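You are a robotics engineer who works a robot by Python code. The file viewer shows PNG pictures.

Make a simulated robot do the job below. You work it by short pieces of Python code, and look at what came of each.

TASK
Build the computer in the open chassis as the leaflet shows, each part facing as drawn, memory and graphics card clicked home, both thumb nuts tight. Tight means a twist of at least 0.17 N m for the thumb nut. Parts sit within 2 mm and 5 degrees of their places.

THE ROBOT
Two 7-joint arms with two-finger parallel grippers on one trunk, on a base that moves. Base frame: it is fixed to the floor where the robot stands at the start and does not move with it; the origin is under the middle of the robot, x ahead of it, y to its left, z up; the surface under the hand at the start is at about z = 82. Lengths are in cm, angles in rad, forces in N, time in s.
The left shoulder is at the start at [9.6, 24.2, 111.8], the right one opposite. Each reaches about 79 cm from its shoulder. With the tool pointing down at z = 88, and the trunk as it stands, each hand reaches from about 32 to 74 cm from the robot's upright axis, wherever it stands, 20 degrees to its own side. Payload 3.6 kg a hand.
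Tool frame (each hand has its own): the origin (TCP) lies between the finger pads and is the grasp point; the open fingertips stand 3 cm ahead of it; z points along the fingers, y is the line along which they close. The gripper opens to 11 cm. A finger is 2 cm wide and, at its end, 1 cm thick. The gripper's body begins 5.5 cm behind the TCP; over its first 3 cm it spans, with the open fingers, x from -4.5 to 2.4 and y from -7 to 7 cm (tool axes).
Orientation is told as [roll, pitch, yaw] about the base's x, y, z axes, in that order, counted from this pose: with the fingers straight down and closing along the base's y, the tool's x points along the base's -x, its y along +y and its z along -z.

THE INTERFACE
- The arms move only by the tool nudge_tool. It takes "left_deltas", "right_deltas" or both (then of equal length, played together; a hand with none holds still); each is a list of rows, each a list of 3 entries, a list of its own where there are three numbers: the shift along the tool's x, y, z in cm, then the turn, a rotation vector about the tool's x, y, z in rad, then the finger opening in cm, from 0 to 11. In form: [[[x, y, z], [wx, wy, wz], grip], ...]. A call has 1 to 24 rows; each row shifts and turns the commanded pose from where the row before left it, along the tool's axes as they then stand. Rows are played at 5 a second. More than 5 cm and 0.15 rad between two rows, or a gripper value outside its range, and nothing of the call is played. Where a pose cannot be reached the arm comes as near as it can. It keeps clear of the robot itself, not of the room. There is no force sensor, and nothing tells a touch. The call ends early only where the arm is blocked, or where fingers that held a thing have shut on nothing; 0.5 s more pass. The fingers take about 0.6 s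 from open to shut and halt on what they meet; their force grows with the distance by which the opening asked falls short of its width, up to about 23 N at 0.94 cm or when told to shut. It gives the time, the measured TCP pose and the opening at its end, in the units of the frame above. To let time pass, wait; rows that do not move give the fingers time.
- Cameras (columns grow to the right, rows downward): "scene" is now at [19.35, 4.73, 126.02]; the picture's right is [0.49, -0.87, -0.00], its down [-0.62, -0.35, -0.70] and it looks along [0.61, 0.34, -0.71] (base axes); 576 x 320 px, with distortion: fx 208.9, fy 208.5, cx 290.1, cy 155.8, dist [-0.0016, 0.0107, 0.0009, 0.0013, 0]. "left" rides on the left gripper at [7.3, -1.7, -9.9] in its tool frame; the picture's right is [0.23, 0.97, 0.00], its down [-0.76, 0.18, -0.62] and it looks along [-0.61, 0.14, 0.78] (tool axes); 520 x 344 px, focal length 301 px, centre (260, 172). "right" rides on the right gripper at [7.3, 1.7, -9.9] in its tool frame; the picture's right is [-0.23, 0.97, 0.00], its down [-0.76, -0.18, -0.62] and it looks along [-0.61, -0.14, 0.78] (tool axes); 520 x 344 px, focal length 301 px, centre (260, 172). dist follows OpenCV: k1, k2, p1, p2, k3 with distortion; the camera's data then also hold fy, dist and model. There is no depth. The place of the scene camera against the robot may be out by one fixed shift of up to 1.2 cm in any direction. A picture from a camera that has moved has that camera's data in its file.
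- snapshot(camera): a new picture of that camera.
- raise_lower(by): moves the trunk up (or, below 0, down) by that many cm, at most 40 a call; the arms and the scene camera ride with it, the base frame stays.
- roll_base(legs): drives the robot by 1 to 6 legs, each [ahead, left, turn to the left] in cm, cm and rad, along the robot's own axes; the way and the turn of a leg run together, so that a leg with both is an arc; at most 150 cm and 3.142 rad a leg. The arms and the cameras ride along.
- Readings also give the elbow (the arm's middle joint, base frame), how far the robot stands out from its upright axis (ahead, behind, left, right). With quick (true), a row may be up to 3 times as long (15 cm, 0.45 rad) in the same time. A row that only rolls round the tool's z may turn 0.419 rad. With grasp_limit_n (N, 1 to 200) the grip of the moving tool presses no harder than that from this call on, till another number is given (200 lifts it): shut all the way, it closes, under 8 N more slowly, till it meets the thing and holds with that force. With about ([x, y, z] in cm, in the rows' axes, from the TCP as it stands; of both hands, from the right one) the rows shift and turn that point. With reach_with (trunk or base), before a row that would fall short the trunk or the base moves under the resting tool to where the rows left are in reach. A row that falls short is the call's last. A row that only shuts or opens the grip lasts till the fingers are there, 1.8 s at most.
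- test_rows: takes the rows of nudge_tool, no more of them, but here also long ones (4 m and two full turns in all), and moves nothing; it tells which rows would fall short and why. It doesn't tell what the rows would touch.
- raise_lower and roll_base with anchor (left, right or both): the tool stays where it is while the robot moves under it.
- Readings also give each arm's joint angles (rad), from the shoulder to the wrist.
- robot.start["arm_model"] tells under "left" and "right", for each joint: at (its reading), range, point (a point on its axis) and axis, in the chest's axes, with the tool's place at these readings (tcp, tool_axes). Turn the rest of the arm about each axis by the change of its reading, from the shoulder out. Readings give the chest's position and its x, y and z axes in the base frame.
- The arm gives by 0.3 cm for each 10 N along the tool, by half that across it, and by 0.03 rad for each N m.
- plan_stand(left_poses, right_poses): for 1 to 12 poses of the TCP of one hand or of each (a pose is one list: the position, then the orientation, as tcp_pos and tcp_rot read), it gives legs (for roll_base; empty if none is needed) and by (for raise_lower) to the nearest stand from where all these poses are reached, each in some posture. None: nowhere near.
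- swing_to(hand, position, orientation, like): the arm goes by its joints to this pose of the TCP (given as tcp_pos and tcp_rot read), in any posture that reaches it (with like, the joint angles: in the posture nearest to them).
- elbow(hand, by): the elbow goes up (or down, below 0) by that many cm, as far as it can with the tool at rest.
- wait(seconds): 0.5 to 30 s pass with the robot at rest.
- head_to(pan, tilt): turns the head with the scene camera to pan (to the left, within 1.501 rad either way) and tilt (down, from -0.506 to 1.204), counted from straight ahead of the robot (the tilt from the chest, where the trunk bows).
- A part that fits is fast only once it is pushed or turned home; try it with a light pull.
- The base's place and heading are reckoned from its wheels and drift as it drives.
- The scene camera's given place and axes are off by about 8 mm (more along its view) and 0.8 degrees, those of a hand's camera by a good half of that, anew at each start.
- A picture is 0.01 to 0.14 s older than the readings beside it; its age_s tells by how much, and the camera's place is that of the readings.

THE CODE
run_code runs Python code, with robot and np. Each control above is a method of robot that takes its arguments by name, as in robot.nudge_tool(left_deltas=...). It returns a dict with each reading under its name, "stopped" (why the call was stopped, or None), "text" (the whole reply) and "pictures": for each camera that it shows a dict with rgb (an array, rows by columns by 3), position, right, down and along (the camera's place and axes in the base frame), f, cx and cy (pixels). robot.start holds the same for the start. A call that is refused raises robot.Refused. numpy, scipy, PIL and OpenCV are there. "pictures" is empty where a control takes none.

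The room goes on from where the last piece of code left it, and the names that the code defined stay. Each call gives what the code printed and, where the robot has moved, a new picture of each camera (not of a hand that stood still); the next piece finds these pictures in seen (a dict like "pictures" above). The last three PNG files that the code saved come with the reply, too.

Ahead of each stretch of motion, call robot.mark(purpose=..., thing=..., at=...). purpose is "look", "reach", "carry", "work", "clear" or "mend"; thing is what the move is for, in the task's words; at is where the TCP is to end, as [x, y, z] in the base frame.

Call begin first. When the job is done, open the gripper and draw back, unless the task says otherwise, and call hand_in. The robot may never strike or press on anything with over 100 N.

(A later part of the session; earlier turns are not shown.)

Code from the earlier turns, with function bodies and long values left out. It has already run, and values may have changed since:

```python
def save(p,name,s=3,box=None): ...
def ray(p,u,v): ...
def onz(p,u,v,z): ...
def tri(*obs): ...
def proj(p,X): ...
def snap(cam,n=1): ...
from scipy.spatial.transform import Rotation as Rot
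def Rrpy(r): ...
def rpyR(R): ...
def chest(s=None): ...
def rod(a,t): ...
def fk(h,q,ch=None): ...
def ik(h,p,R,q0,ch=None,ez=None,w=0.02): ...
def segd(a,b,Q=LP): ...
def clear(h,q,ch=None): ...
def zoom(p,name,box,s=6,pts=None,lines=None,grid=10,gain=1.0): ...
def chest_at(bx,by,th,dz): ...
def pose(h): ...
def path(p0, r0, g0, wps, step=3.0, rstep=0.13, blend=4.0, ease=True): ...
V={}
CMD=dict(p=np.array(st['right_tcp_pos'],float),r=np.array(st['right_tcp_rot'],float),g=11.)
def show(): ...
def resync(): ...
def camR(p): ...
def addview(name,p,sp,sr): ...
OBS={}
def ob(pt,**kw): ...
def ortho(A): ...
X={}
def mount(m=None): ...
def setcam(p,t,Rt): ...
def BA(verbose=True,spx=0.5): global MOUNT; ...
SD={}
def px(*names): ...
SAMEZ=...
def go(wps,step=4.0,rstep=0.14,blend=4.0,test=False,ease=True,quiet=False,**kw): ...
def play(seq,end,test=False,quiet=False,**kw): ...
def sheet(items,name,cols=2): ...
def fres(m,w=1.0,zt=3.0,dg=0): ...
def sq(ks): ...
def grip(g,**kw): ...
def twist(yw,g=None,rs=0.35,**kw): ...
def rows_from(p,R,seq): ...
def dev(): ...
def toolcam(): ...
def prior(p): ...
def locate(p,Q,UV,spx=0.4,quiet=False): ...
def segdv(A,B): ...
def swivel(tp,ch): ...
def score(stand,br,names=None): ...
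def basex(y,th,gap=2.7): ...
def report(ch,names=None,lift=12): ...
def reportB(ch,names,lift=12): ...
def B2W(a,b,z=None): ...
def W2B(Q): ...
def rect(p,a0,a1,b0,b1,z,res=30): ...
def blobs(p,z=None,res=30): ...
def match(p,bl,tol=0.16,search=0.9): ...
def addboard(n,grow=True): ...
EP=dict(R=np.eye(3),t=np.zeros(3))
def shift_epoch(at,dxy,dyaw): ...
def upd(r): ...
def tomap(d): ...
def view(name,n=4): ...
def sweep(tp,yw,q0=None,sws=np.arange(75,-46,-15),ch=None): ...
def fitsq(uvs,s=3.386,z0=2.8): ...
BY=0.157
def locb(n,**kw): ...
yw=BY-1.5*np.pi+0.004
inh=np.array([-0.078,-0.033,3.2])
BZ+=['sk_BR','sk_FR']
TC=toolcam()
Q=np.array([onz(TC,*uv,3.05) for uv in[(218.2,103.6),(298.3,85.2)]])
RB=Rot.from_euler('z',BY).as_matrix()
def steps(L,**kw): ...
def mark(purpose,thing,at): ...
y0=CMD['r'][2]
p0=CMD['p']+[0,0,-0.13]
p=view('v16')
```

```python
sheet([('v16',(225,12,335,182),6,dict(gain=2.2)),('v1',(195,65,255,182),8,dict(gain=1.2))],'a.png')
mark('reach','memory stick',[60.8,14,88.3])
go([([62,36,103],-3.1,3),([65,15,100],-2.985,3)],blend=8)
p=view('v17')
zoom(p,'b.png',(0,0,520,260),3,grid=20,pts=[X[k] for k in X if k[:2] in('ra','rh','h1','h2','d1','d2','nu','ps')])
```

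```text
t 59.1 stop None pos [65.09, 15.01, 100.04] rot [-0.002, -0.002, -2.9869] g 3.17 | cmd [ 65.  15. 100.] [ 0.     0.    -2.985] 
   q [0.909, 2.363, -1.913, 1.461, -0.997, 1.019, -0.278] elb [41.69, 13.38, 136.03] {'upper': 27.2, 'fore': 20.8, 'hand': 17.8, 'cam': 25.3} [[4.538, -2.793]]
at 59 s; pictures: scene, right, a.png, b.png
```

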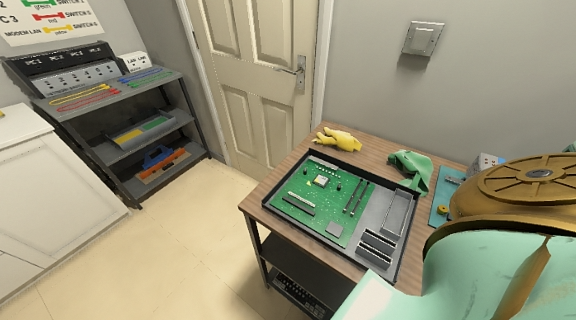

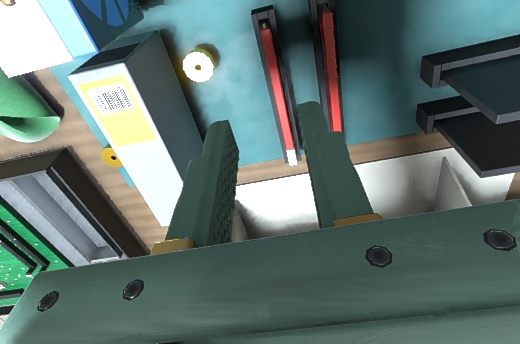

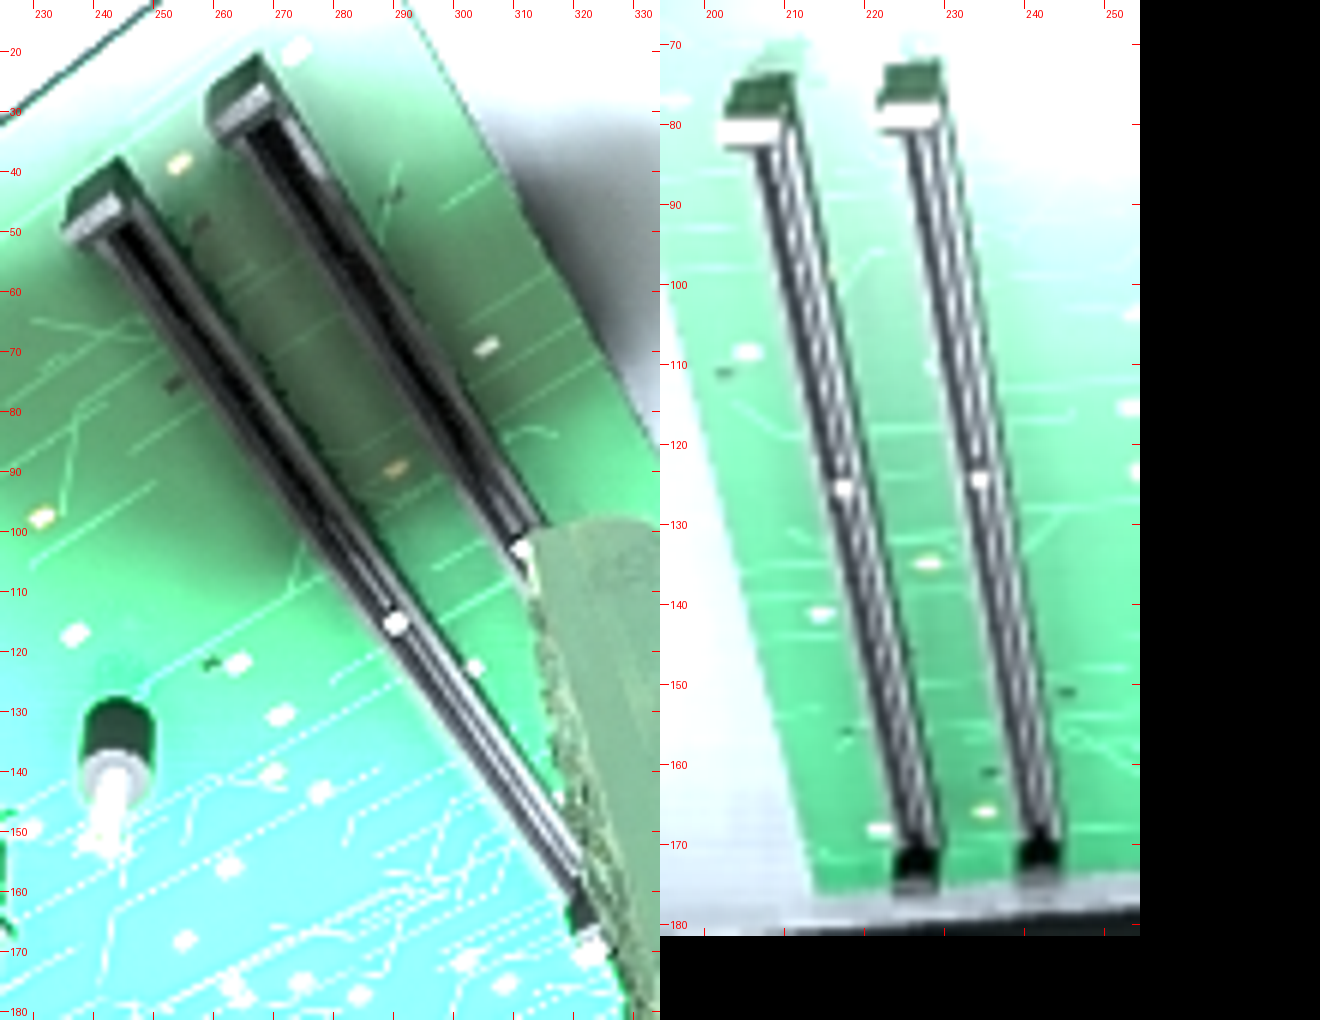

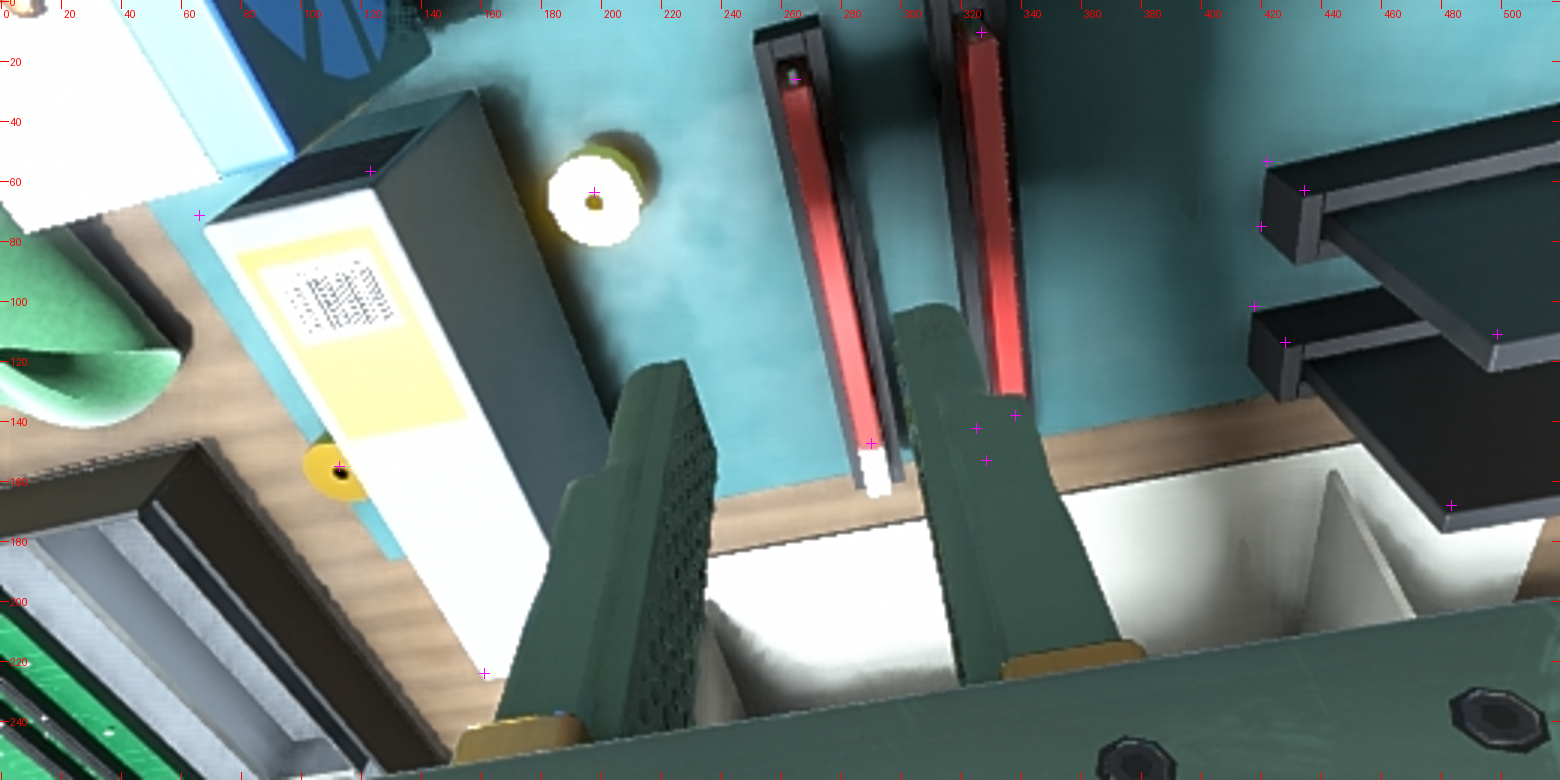

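```python
sheet([('v17',(245,0,345,50),8,dict(gain=1.5)),('v17',(265,125,345,175),8,dict(gain=1.1)),('v17',(410,45,510,185),5,dict(gain=1.6)),('v17',(60,20,225,100),5)],'a.png')
sheet([('v1',(0,155,100,215),8,dict(gain=1.4)),('v2',(180,0,280,60),8,dict(gain=1.2)),('v2',(105,0,165,45),10),('v2',(130,90,190,125),10)],'b.png')
```

```text
at 59 s; pictures: a.png, b.png
```

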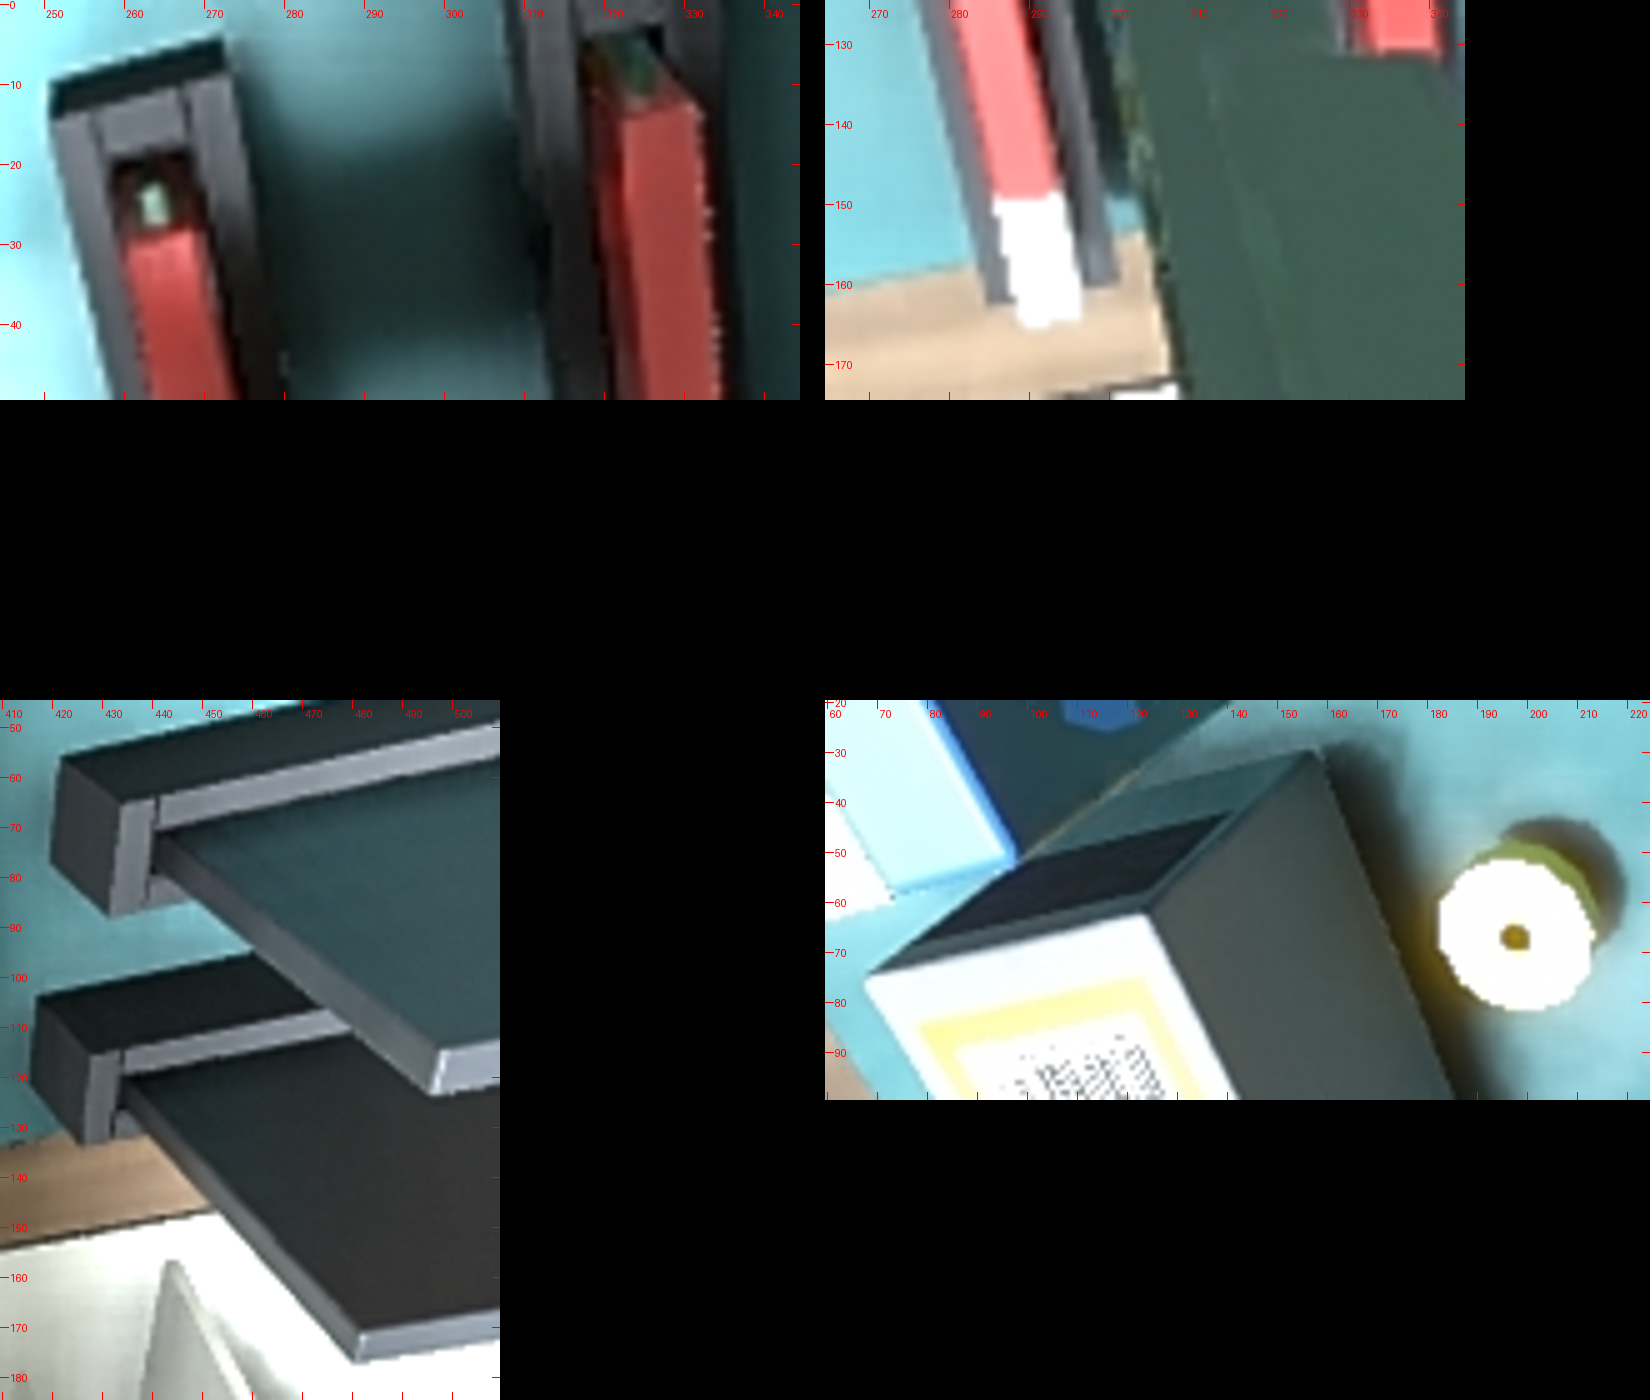

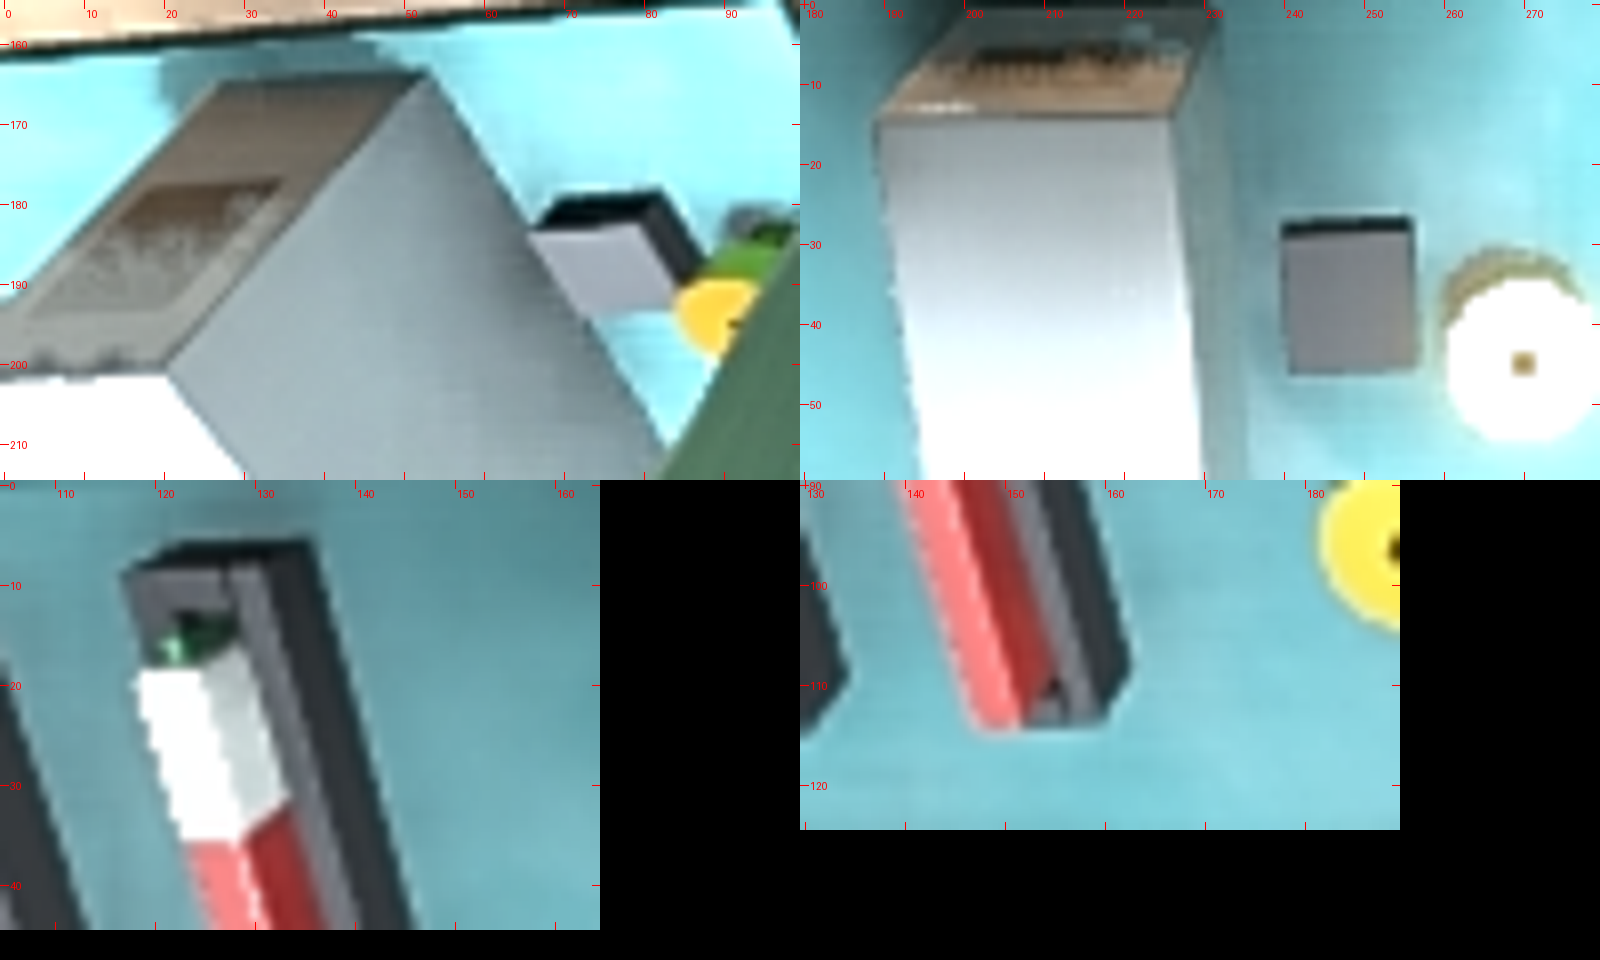

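```python
for k,uv in dict(ram2_f=(264.8,28.8),ram2_w=(289.8,149),ram1_f=(327,13),h2_b=(422,56),h2_a=(419.7,77),h2_c=(434,65.3),h1_b=(417,104),h1_c=(427.7,115.8),d2_bl=(497.5,114.5),d1_bl=(481.5,171.5),nutB=(197.6,67),nutA=(113.2,157),psu_br=(123.5,62.3),psu_bl=(67.3,75)).items():ob(k,v17=uv)
ob('ram2_n',v17=(292.6,164.7),v2=(121.3,18.4));ob('ram1_n',v2=(84.7,20.3),v4=(168.7,51))
SAMEZ[6]+=['ram2_n','ram1_n']
ob('s1_key',v16=(290.3,115.3),v1=(234.3,124.3));ob('s2_key',v16=(311.5,103),v1=(217.3,125.6))
ob('s1_far',v16=(240.2,47.7),v1=(242,174.6));ob('s2_far',v16=(264.8,30),v1=(226.6,175.8))
ob('s1_near',v16=(323,169.8),v1=(225.6,78.9));ob('s2_near',v1=(205.6,81))
ob('studR',v16=(242.4,152),v1=(273,136),v11=(291.3,52.7));ob('studL',v16=(146,207),v1=(378,127.8),v12=(283,178))
SAMEZ+=[['s1_key','s2_key'],['s1_far','s2_far','s1_near'],['studR','studL']]
V['v17']['sig']=(0.12,0.003)
BA(False)
def pb(*names):
    for k in X:
        if any(k.startswith(n) for n in names):print(k,W2B(X[k]).round(2),SD[k].round(2))
pb('ram','s1','s2','stud','psu','nut','bd','sk');print(V['v17']['d'],W2B(onz(V['v1'],205.6,81,X['s1_near'][2])))
```

```text
rms 0.18 mount [ 0.11  -0.248  0.281] [ 2.066 -0.457  5.478] sd [0.023 0.021 0.029] [0.959 1.087 1.371]
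bad [('cpu_g', 'R1', [0.5, -1.4])]
nutA [  9.17 -33.75  84.75] [0.05 0.06 0.09]
nutB [ 15.89 -45.47  84.75] [0.05 0.05 0.09]
ram1_f [ 17.8  -56.07  86.1 ] [0.04 0.04 0.07]
ram2_f [ 17.8 -51.6  86.1] [0.05 0.05 0.07]
ram1_w [  6.95 -56.06  86.1 ] [0.05 0.05 0.07]
ram2_w [  6.95 -51.58  86.1 ] [0.05 0.05 0.07]
psu_br [ 19.01 -42.72  90.6 ] [0.05 0.05 0.07]
psu_bl [ 19.09 -38.73  90.6 ] [0.06 0.05 0.07]
psu_fl [  4.08 -38.3   90.6 ] [0.06 0.06 0.07]
bd_BR [  8.33 -15.39  83.39] [0.06 0.06 0.07]
sk_BR [ 2.44 -2.22 83.39] [0.04 0.04 0.07]
sk_FR [-2.18 -2.2  83.39] [0.04 0.04 0.07]
ram2_n [  5.04 -51.52  86.1 ] [0.06 0.05 0.07]
ram1_n [  5.05 -56.03  86.1 ] [0.05 0.05 0.07]
s1_key [ -0.45 -10.94  84.02] [0.06 0.05 0.09]
s2_key [ -0.46 -13.11  84.02] [0.06 0.05 0.09]
s1_far [  7.08 -10.95  85.08] [0.05 0.05 0.08]
s2_far [  7.07 -13.17  85.08] [0.05 0.05 0.08]
s1_near [ -6.88 -10.81  85.08] [0.06 0.06 0.08]
studR [ 0.17 -6.12 86.62] [0.04 0.05 0.08]
studL [ 0.17  6.28 86.62] [0.05 0.07 0.08]
[ 0.155 -0.011 -0.029  0.001 -0.     0.002] [ -6.826 -13.186  85.079]
at 59 s; pictures: none, as the robot has not moved
```

```python
pb('rh1')
YR=BY-np.pi
tp=B2W(11.43-0.1,-51.57,90.3)
go([(tp+[0,0,3],YR,2.2),(tp,YR,2.2)],step=3)
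p=view('v18')
zoom(p,'a.png',(100,0,520,260),4,grid=10,gain=1.3,pts=[X[k] for k in X if k[:2] in('ra','rh','h1','h2','d1','d2','nu','ps')])
```

```text
rh1_a [  4.26 -55.2   82.56] [0.05 0.05 0.07]
rh1_b [ 18.64 -55.21  82.56] [0.06 0.05 0.07]
rh1_c [ 18.66 -55.21  84.41] [0.07 0.06 0.14]
rh1_d [  4.2  -55.2   84.41] [0.05 0.07 0.14]
t 60.5 stop None pos [60.65, 14.14, 90.22] rot [-0.002, -0.002, -2.9869] g 2.41 | cmd [60.814 13.906 90.3  ] [ 0.     0.    -2.985] 
   q [1.059, 2.283, -2.185, 1.567, -0.988, 0.693, -0.129] elb [42.99, 12.19, 132.16] {'upper': 24.7, 'fore': 12.4, 'hand': 13.3, 'cam': 21.7} [[4.538, -2.967]]
at 61 s; pictures: scene, right, a.png
```

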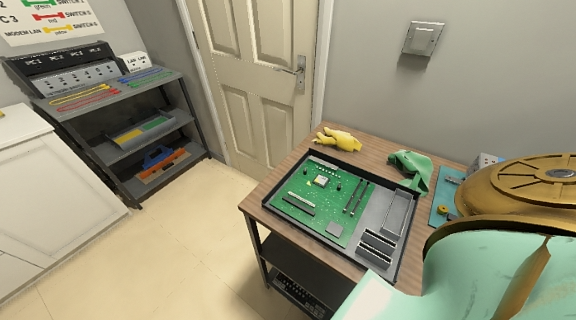

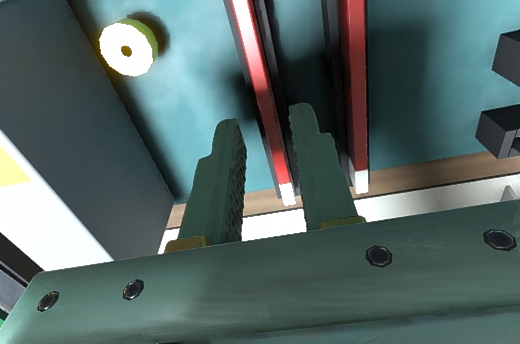

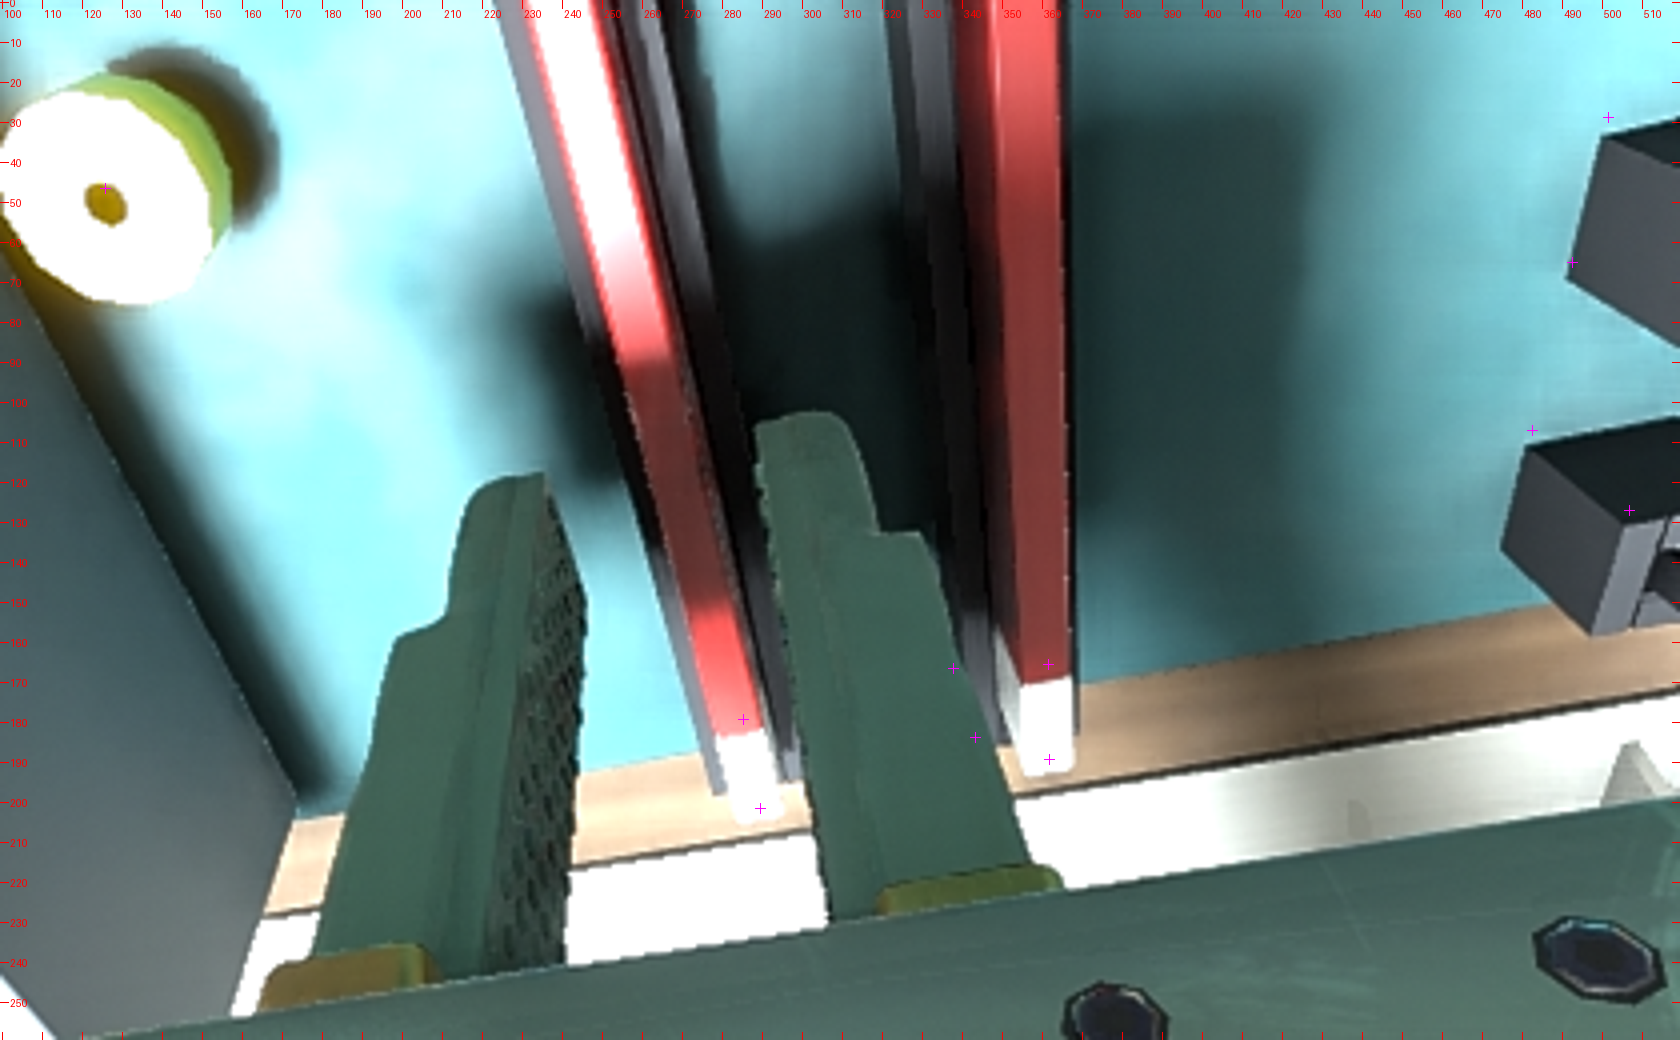

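```python
def loco(n,o,add=True):
    p=V[n]
    if add:
        for k,uv in o.items():ob(k,**{n:uv})
    ks=[k for k in o if k in X];locate(p,[X[k] for k in ks],[o[k] for k in ks],spx=0.5);print('in board frame',W2B(p['T']),'cmd',W2B(CMD['p']));return p
p=loco('v18',dict(nutB=(125.7,50.5),h2_b=(500,33),h2_a=(491,69),h1_b=(481,111),h1_c=(505.5,130.5),ram2_w=(284.5,182.5),ram1_w=(361,169.3),ram2_n=(289.3,204.8),ram1_n=(361.5,192.8)));p['sig']=(0.15,0.003)
d=B2W(11.43,-51.57,87.9)-p['T'];print(d)
go([(CMD['p']+d,YR,2.2)],step=1.3)
grip(0,grasp_limit_n=200)
p=view('v19')
zoom(p,'a.png',(100,0,520,260),4,grid=10,gain=1.3,pts=[X[k] for k in X if k[:2] in('ra','rh','h1','h2','d1','d2','nu','ps')])
```

```text
located [60.883 14.051 90.183] [-0.    -0.001 -2.984] shift [ 0.17  -0.037 -0.083] rms 0.24 n 9
in board frame [ 11.421 -51.437  90.183] cmd [ 11.33 -51.57  90.3 ]
[ 0.03  -0.13  -2.283]
t 61.3 stop None pos [60.8, 13.93, 88.05] rot [-0.002, -0.002, -2.9869] g 2.41 | cmd [60.844 13.776 88.017] [ 0.     0.    -2.985] 
   q [1.119, 2.239, -2.257, 1.527, -0.976, 0.656, -0.126] elb [43.6, 12.36, 130.18] {'upper': 23.3, 'fore': 11.4, 'hand': 13.4, 'cam': 22.5} [[4.363, -2.967]]
t 61.9 stop None pos [60.8, 13.92, 88.07] rot [0.0, -0.002, -2.9869] g 0.61 | cmd [60.844 13.776 88.017] [ 0.     0.    -2.985] 
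   q [1.119, 2.238, -2.255, 1.527, -0.976, 0.656, -0.126] elb [43.6, 12.36, 130.18] {'upper': 23.3, 'fore': 11.4, 'hand': 13.4, 'cam': 22.6} [[4.363, -2.967]]
at 62 s; pictures: scene, right, a.png
```

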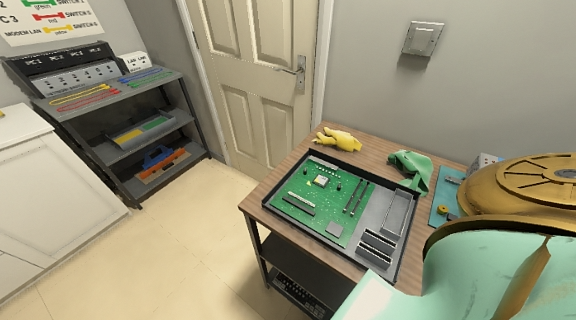

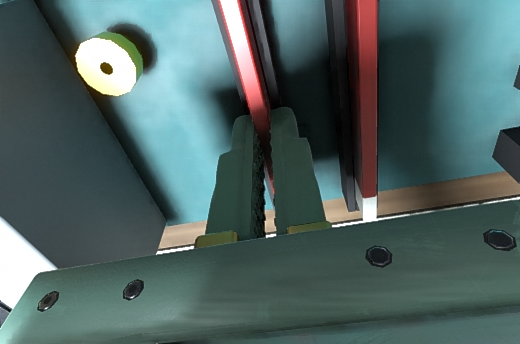

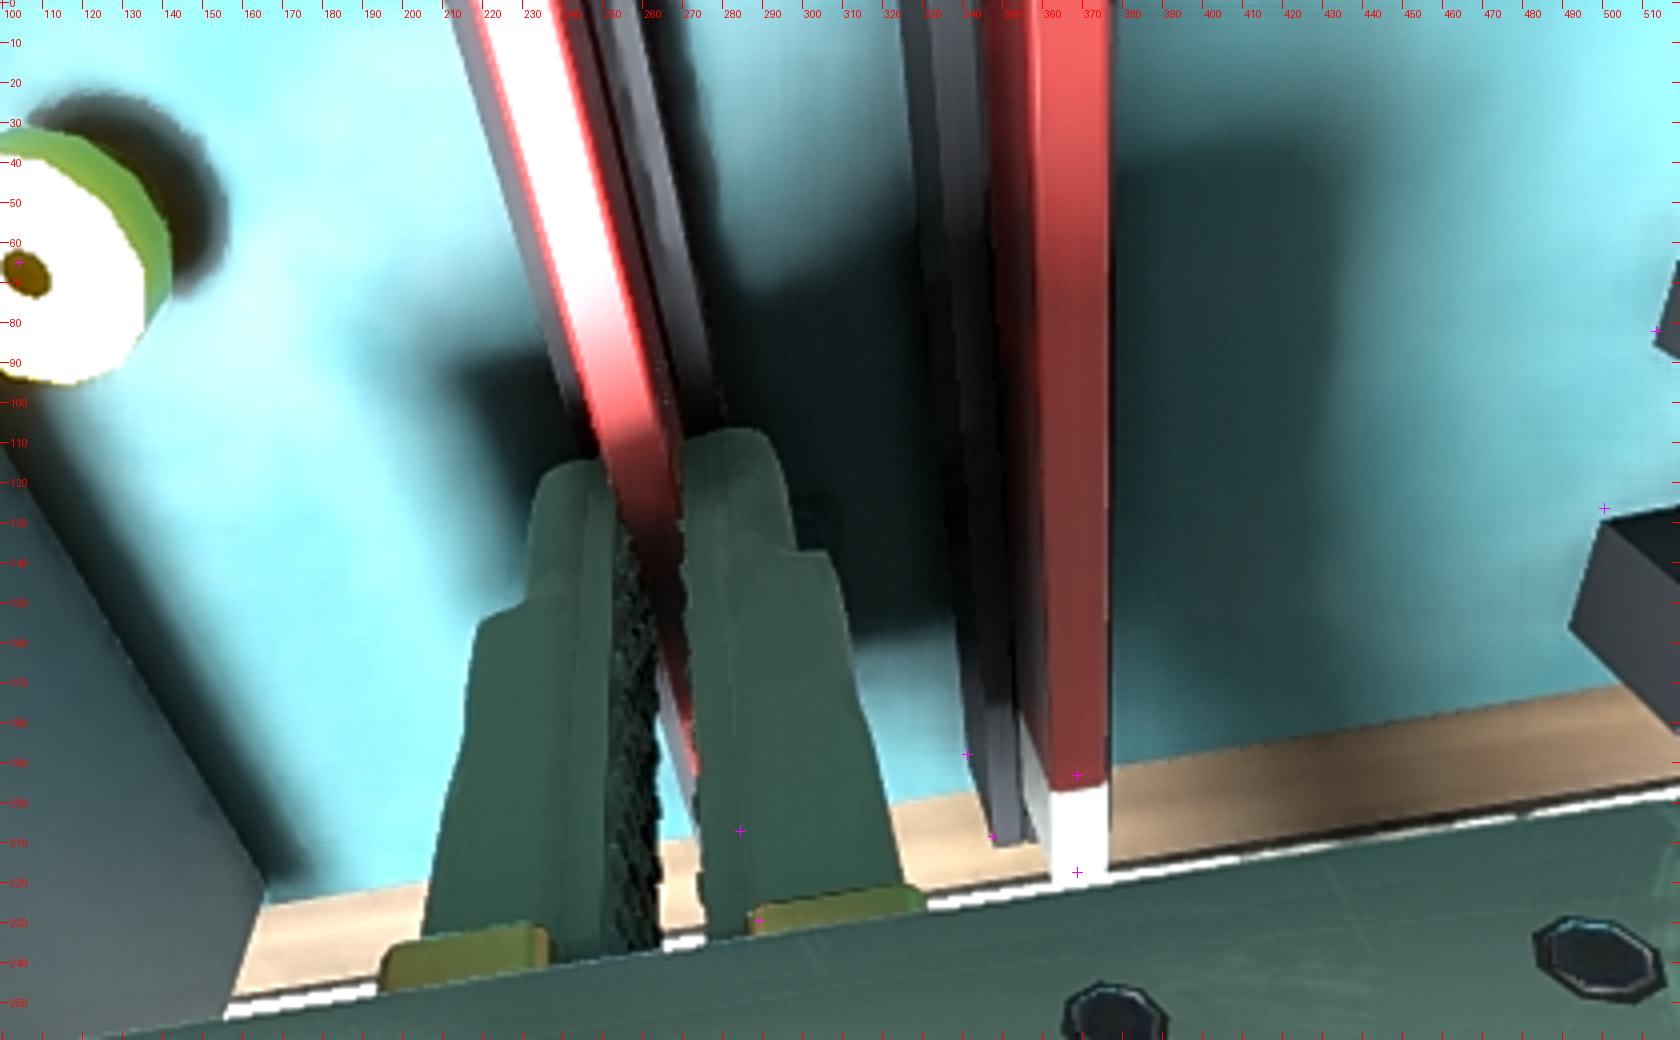

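```python
p=loco('v19',dict(nutB=(106.2,67.7),h2_a=(513,85.7),h1_b=(500,129.6),ram1_w=(368.7,196.3),rh1_d=(347.7,211)));p['sig']=(0.15,0.003)
BA(False);pb('ram','s1','s2');p=V['v19']
rc=(X['ram2_f']+X['ram2_n'])/2;inr=p['RT'].T@(rc-p['T']);print('ram top centre in tool',inr)
TC=toolcam();print([onz(TC,*uv,inr[2]) for uv in[(218,0),(238.5,0),(247,100),(263.5,100)]])
mark('carry','memory stick',B2W(0.115,-10.92,89))
p0=CMD['p'].copy()
go([(p0+[0,0,3],YR,0)],step=1.5,quiet=True)
go([(p0+[0,0,12],YR,0),([57,36,100],YR,0),(B2W(0.115,-10.92,97),YR,0),(B2W(0.115+inr[0]*-1,-10.92,91.6),YR,0)],blend=5)
p=locb('v20');print(W2B(p['T']))
zoom(p,'a.png',(100,0,520,260),4,grid=10,gain=1.5,pts=[X[k] for k in X if k[:2] in('s1','s2','st')])
```

```text
located [60.951 13.93  88.01 ] [-0.    -0.001 -2.983] shift [ 0.14   0.016 -0.025] rms 0.24 n 5
in board frame [ 11.469 -51.568  88.01 ] cmd [ 11.339 -51.703  88.017]
rms 0.18 mount [ 0.11  -0.25   0.276] [ 2.01  -0.21   5.361] sd [0.023 0.02  0.029] [0.92  1.063 1.364]
bad [('cpu_g', 'R1', [0.5, -1.4])]
ram1_f [ 17.78 -56.07  86.12] [0.04 0.04 0.06]
ram2_f [ 17.79 -51.6   86.12] [0.05 0.05 0.06]
ram1_w [  6.93 -56.06  86.13] [0.04 0.04 0.06]
ram2_w [  6.95 -51.57  86.12] [0.04 0.04 0.06]
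ram2_n [  5.03 -51.52  86.12] [0.05 0.04 0.06]
ram1_n [  5.04 -56.04  86.12] [0.05 0.04 0.06]
s1_key [ -0.45 -10.94  84.02] [0.06 0.05 0.09]
s2_key [ -0.46 -13.12  84.02] [0.06 0.05 0.09]
s1_far [  7.08 -10.96  85.08] [0.05 0.05 0.08]
s2_far [  7.07 -13.17  85.08] [0.05 0.05 0.08]
s1_near [ -6.88 -10.82  85.08] [0.06 0.06 0.08]
ram top centre in tool [-0.04  -0.007  1.893]
[array([ 5.948, -0.355,  1.893]), array([5.787, 0.319, 1.893]), array([ 2.207, -0.34 ,  1.893]), array([2.049, 0.323, 1.893])]
t 66.2 stop None pos [43.18, 52.11, 91.67] rot [-0.002, -0.004, -2.9869] g 0.61 | cmd [43.42  52.308 91.6  ] [ 0.     0.    -2.985] 
   q [-0.45, 2.278, -0.44, 2.115, -1.457, 0.426, 1.665] elb [44.65, 40.83, 137.37] {'upper': 27.5, 'fore': 23.7, 'hand': 23.8, 'cam': 24.5} [[2.443, -4.712]]
located [43.343 52.222 91.69 ] [-0.002 -0.004 -2.985] shift [0.073 0.07  0.009] rms 0.13 n 48
[  0.065 -10.993  91.69 ]
at 66 s; pictures: scene, right, a.png
```

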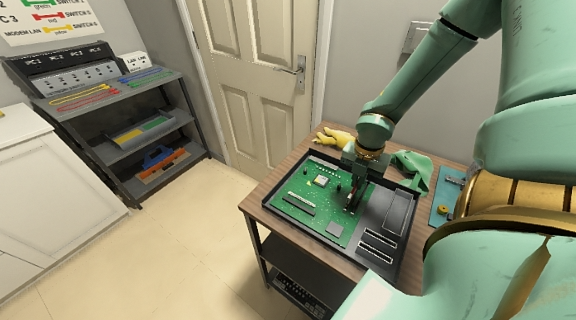

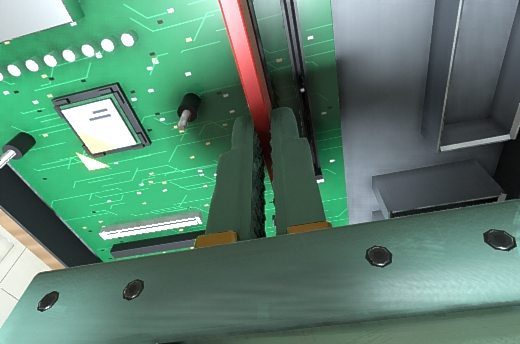

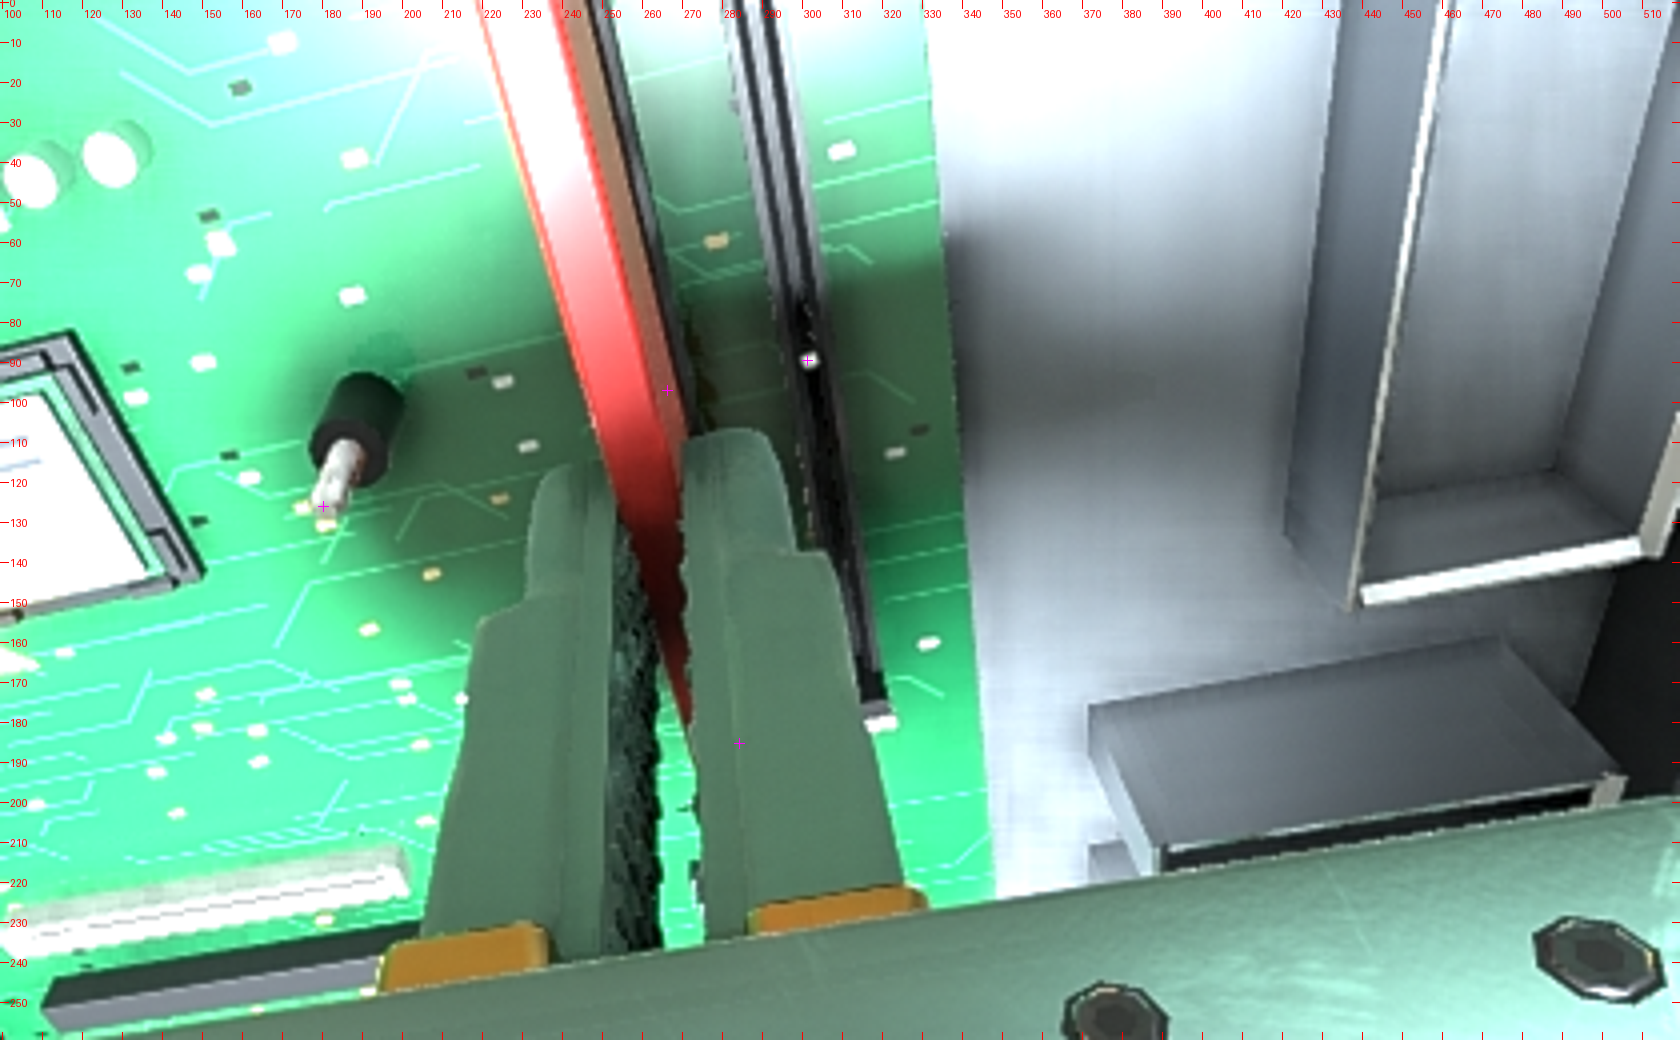

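```python
addboard('v20');ob('s2_key',v20=(301.7,89.3));ob('s2_near',v20=(319.5,180));ob('studR',v20=(180.6,126));SAMEZ[-2].append('s2_near');OBS['s1_near']['v16']=np.array([323.6,169.5])
BA(False);pb('s1','s2','stud','sk','pad','bd');p=V['v20']
print([W2B(onz(p,*uv,z)) for uv,z in[((286.2,0),83.6),((295.2,52),83.6),((279.5,2),84.15),((293.7,2),84.15),((303.2,60),84.15),((252.5,0),83.4),((262.5,45),83.4)]])
def held(p,pts):return W2B(p['T']+np.array(pts)@p['RT'].T)
ends=[[inr[0]+6.65,-0.012,5.42],[inr[0]-6.65,-0.005,5.42]];print(held(p,ends))
sheet([('v20',(235,0,325,100),9,dict(gain=1.3)),('v20',(295,150,340,195),12,dict(gain=1.8))],'a.png')
```

```text
v20 72 matched 56
rms 0.17 mount [ 0.118 -0.253  0.273] [ 1.849 -0.546  5.268] sd [0.021 0.019 0.029] [0.834 0.936 1.353]
bad [('cpu_g', 'R1', [0.5, -1.4])]
bd_BR [  8.31 -15.39  83.41] [0.06 0.06 0.06]
pad_FR [-1.52 -1.57 83.84] [0.04 0.05 0.11]
pad_BR [ 1.75 -1.6  83.84] [0.04 0.05 0.11]
sk_BR [ 2.42 -2.23 83.42] [0.04 0.04 0.06]
sk_FR [-2.19 -2.21 83.42] [0.04 0.04 0.06]
s1_key [ -0.46 -10.95  84.04] [0.05 0.05 0.08]
s2_key [ -0.47 -13.13  84.04] [0.05 0.04 0.08]
s1_far [  7.06 -10.97  85.14] [0.05 0.05 0.07]
s2_far [  7.05 -13.18  85.14] [0.05 0.05 0.07]
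s1_near [ -6.89 -10.86  85.14] [0.06 0.05 0.07]
studR [ 0.16 -6.13 86.64] [0.04 0.04 0.07]
studL [ 0.16  6.26 86.63] [0.05 0.06 0.07]
s2_near [ -6.9  -13.29  85.14] [0.05 0.05 0.07]
[array([  4.365, -13.096,  83.6  ]), array([  1.661, -13.127,  83.6  ]), array([  4.453, -12.733,  84.15 ]), array([  4.286, -13.429,  84.15 ]), array([  1.302, -13.474,  84.15 ]), array([  4.741, -11.386,  83.4  ]), array([  2.415, -11.381,  83.4  ])]
[[  6.633 -10.978  86.248]
 [ -6.667 -10.976  86.293]]
at 66 s; pictures: a.png
```

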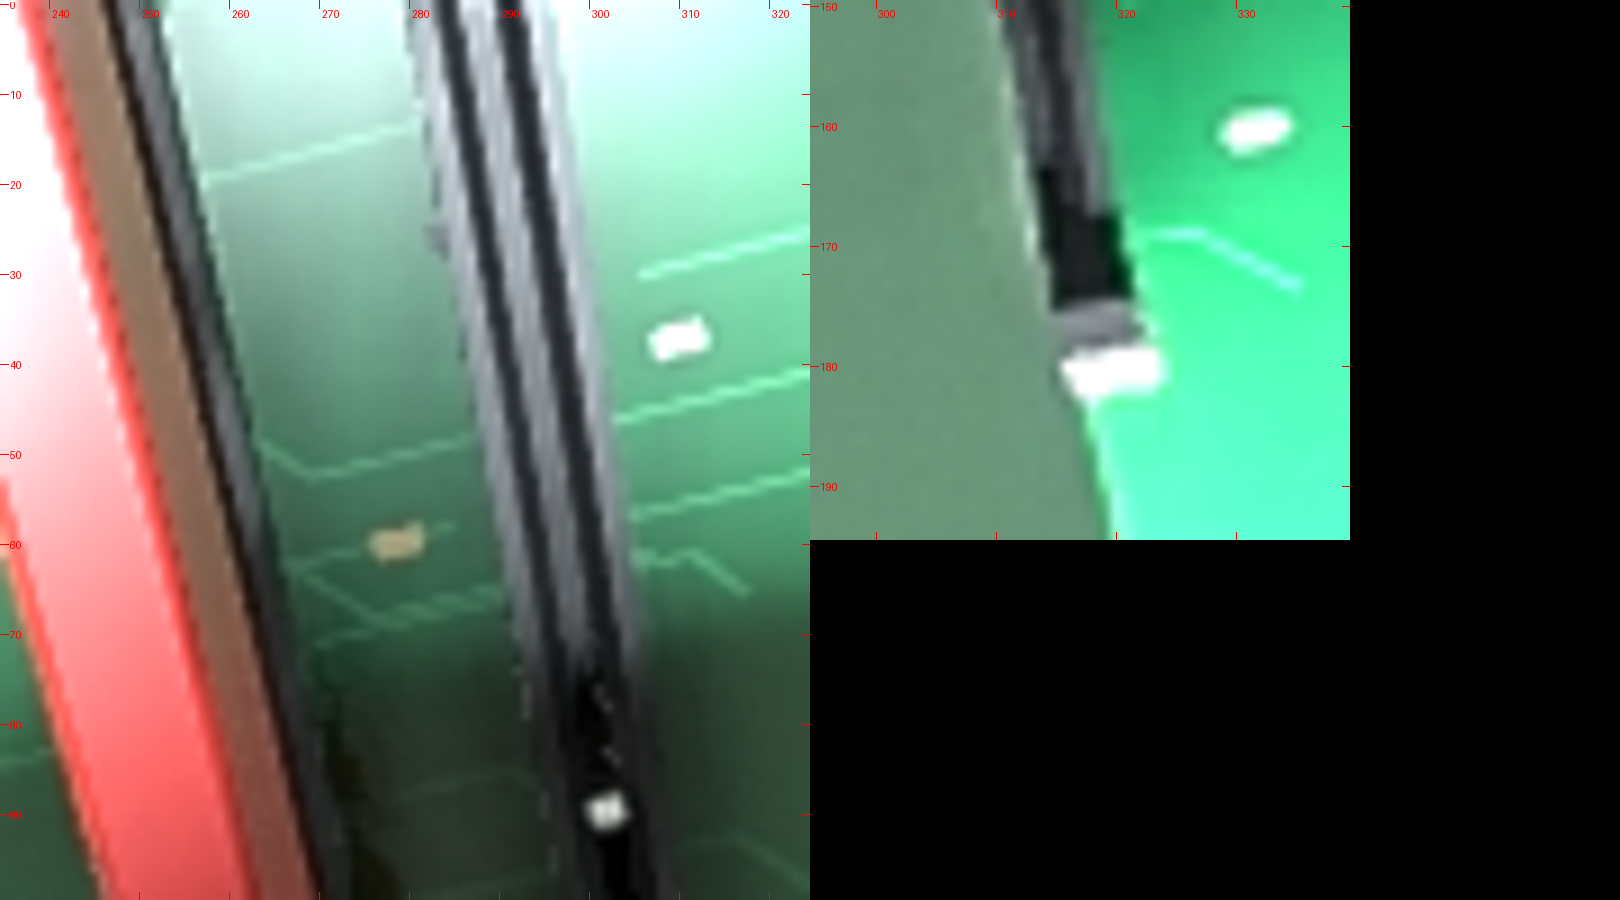

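```python
def nud(da,db,dz,dr=(0,0,0),n=None,g=None,lat_first=True,**kw):
    g=CMD['g'] if g is None else g;n=n or max(1,int(np.ceil(abs(dz)/0.8)));p0=CMD['p'];r1=CMD['r']+np.array(dr)
    return steps([(p0+RB@[da*(1 if lat_first else (i+1)/n),db*(1 if lat_first else (i+1)/n),dz*(i+1)/n],r1,g) for i in range(n)],**kw)
nud(0.10,0.03,-1.9,dr=(0,0.002,0))
p=locb('v21');print(held(p,ends))
sheet([('v21',(200,0,330,120),8,dict(gain=1.3))],'a.png',1)
```

```text
t 67.2 stop None pos [43.13, 52.33, 89.83] rot [0.0, -0.002, -2.9849] g 0.61 | cmd [43.514 52.354 89.7  ] [ 0.     0.002 -2.985] 
   q [-0.541, 2.269, -0.398, 2.087, -1.51, 0.384, 1.742] elb [45.06, 42.07, 136.16] {'upper': 27.1, 'fore': 23.4, 'hand': 24.0, 'cam': 25.0} [[2.967, -4.712]]
located [43.324 52.309 89.911] [-0.001 -0.002 -2.983] shift [ 0.095 -0.036  0.035] rms 0.16 n 47
[[  6.661 -10.877  84.48 ]
 [ -6.639 -10.901  84.501]]
at 67 s; pictures: scene, right, a.png
```

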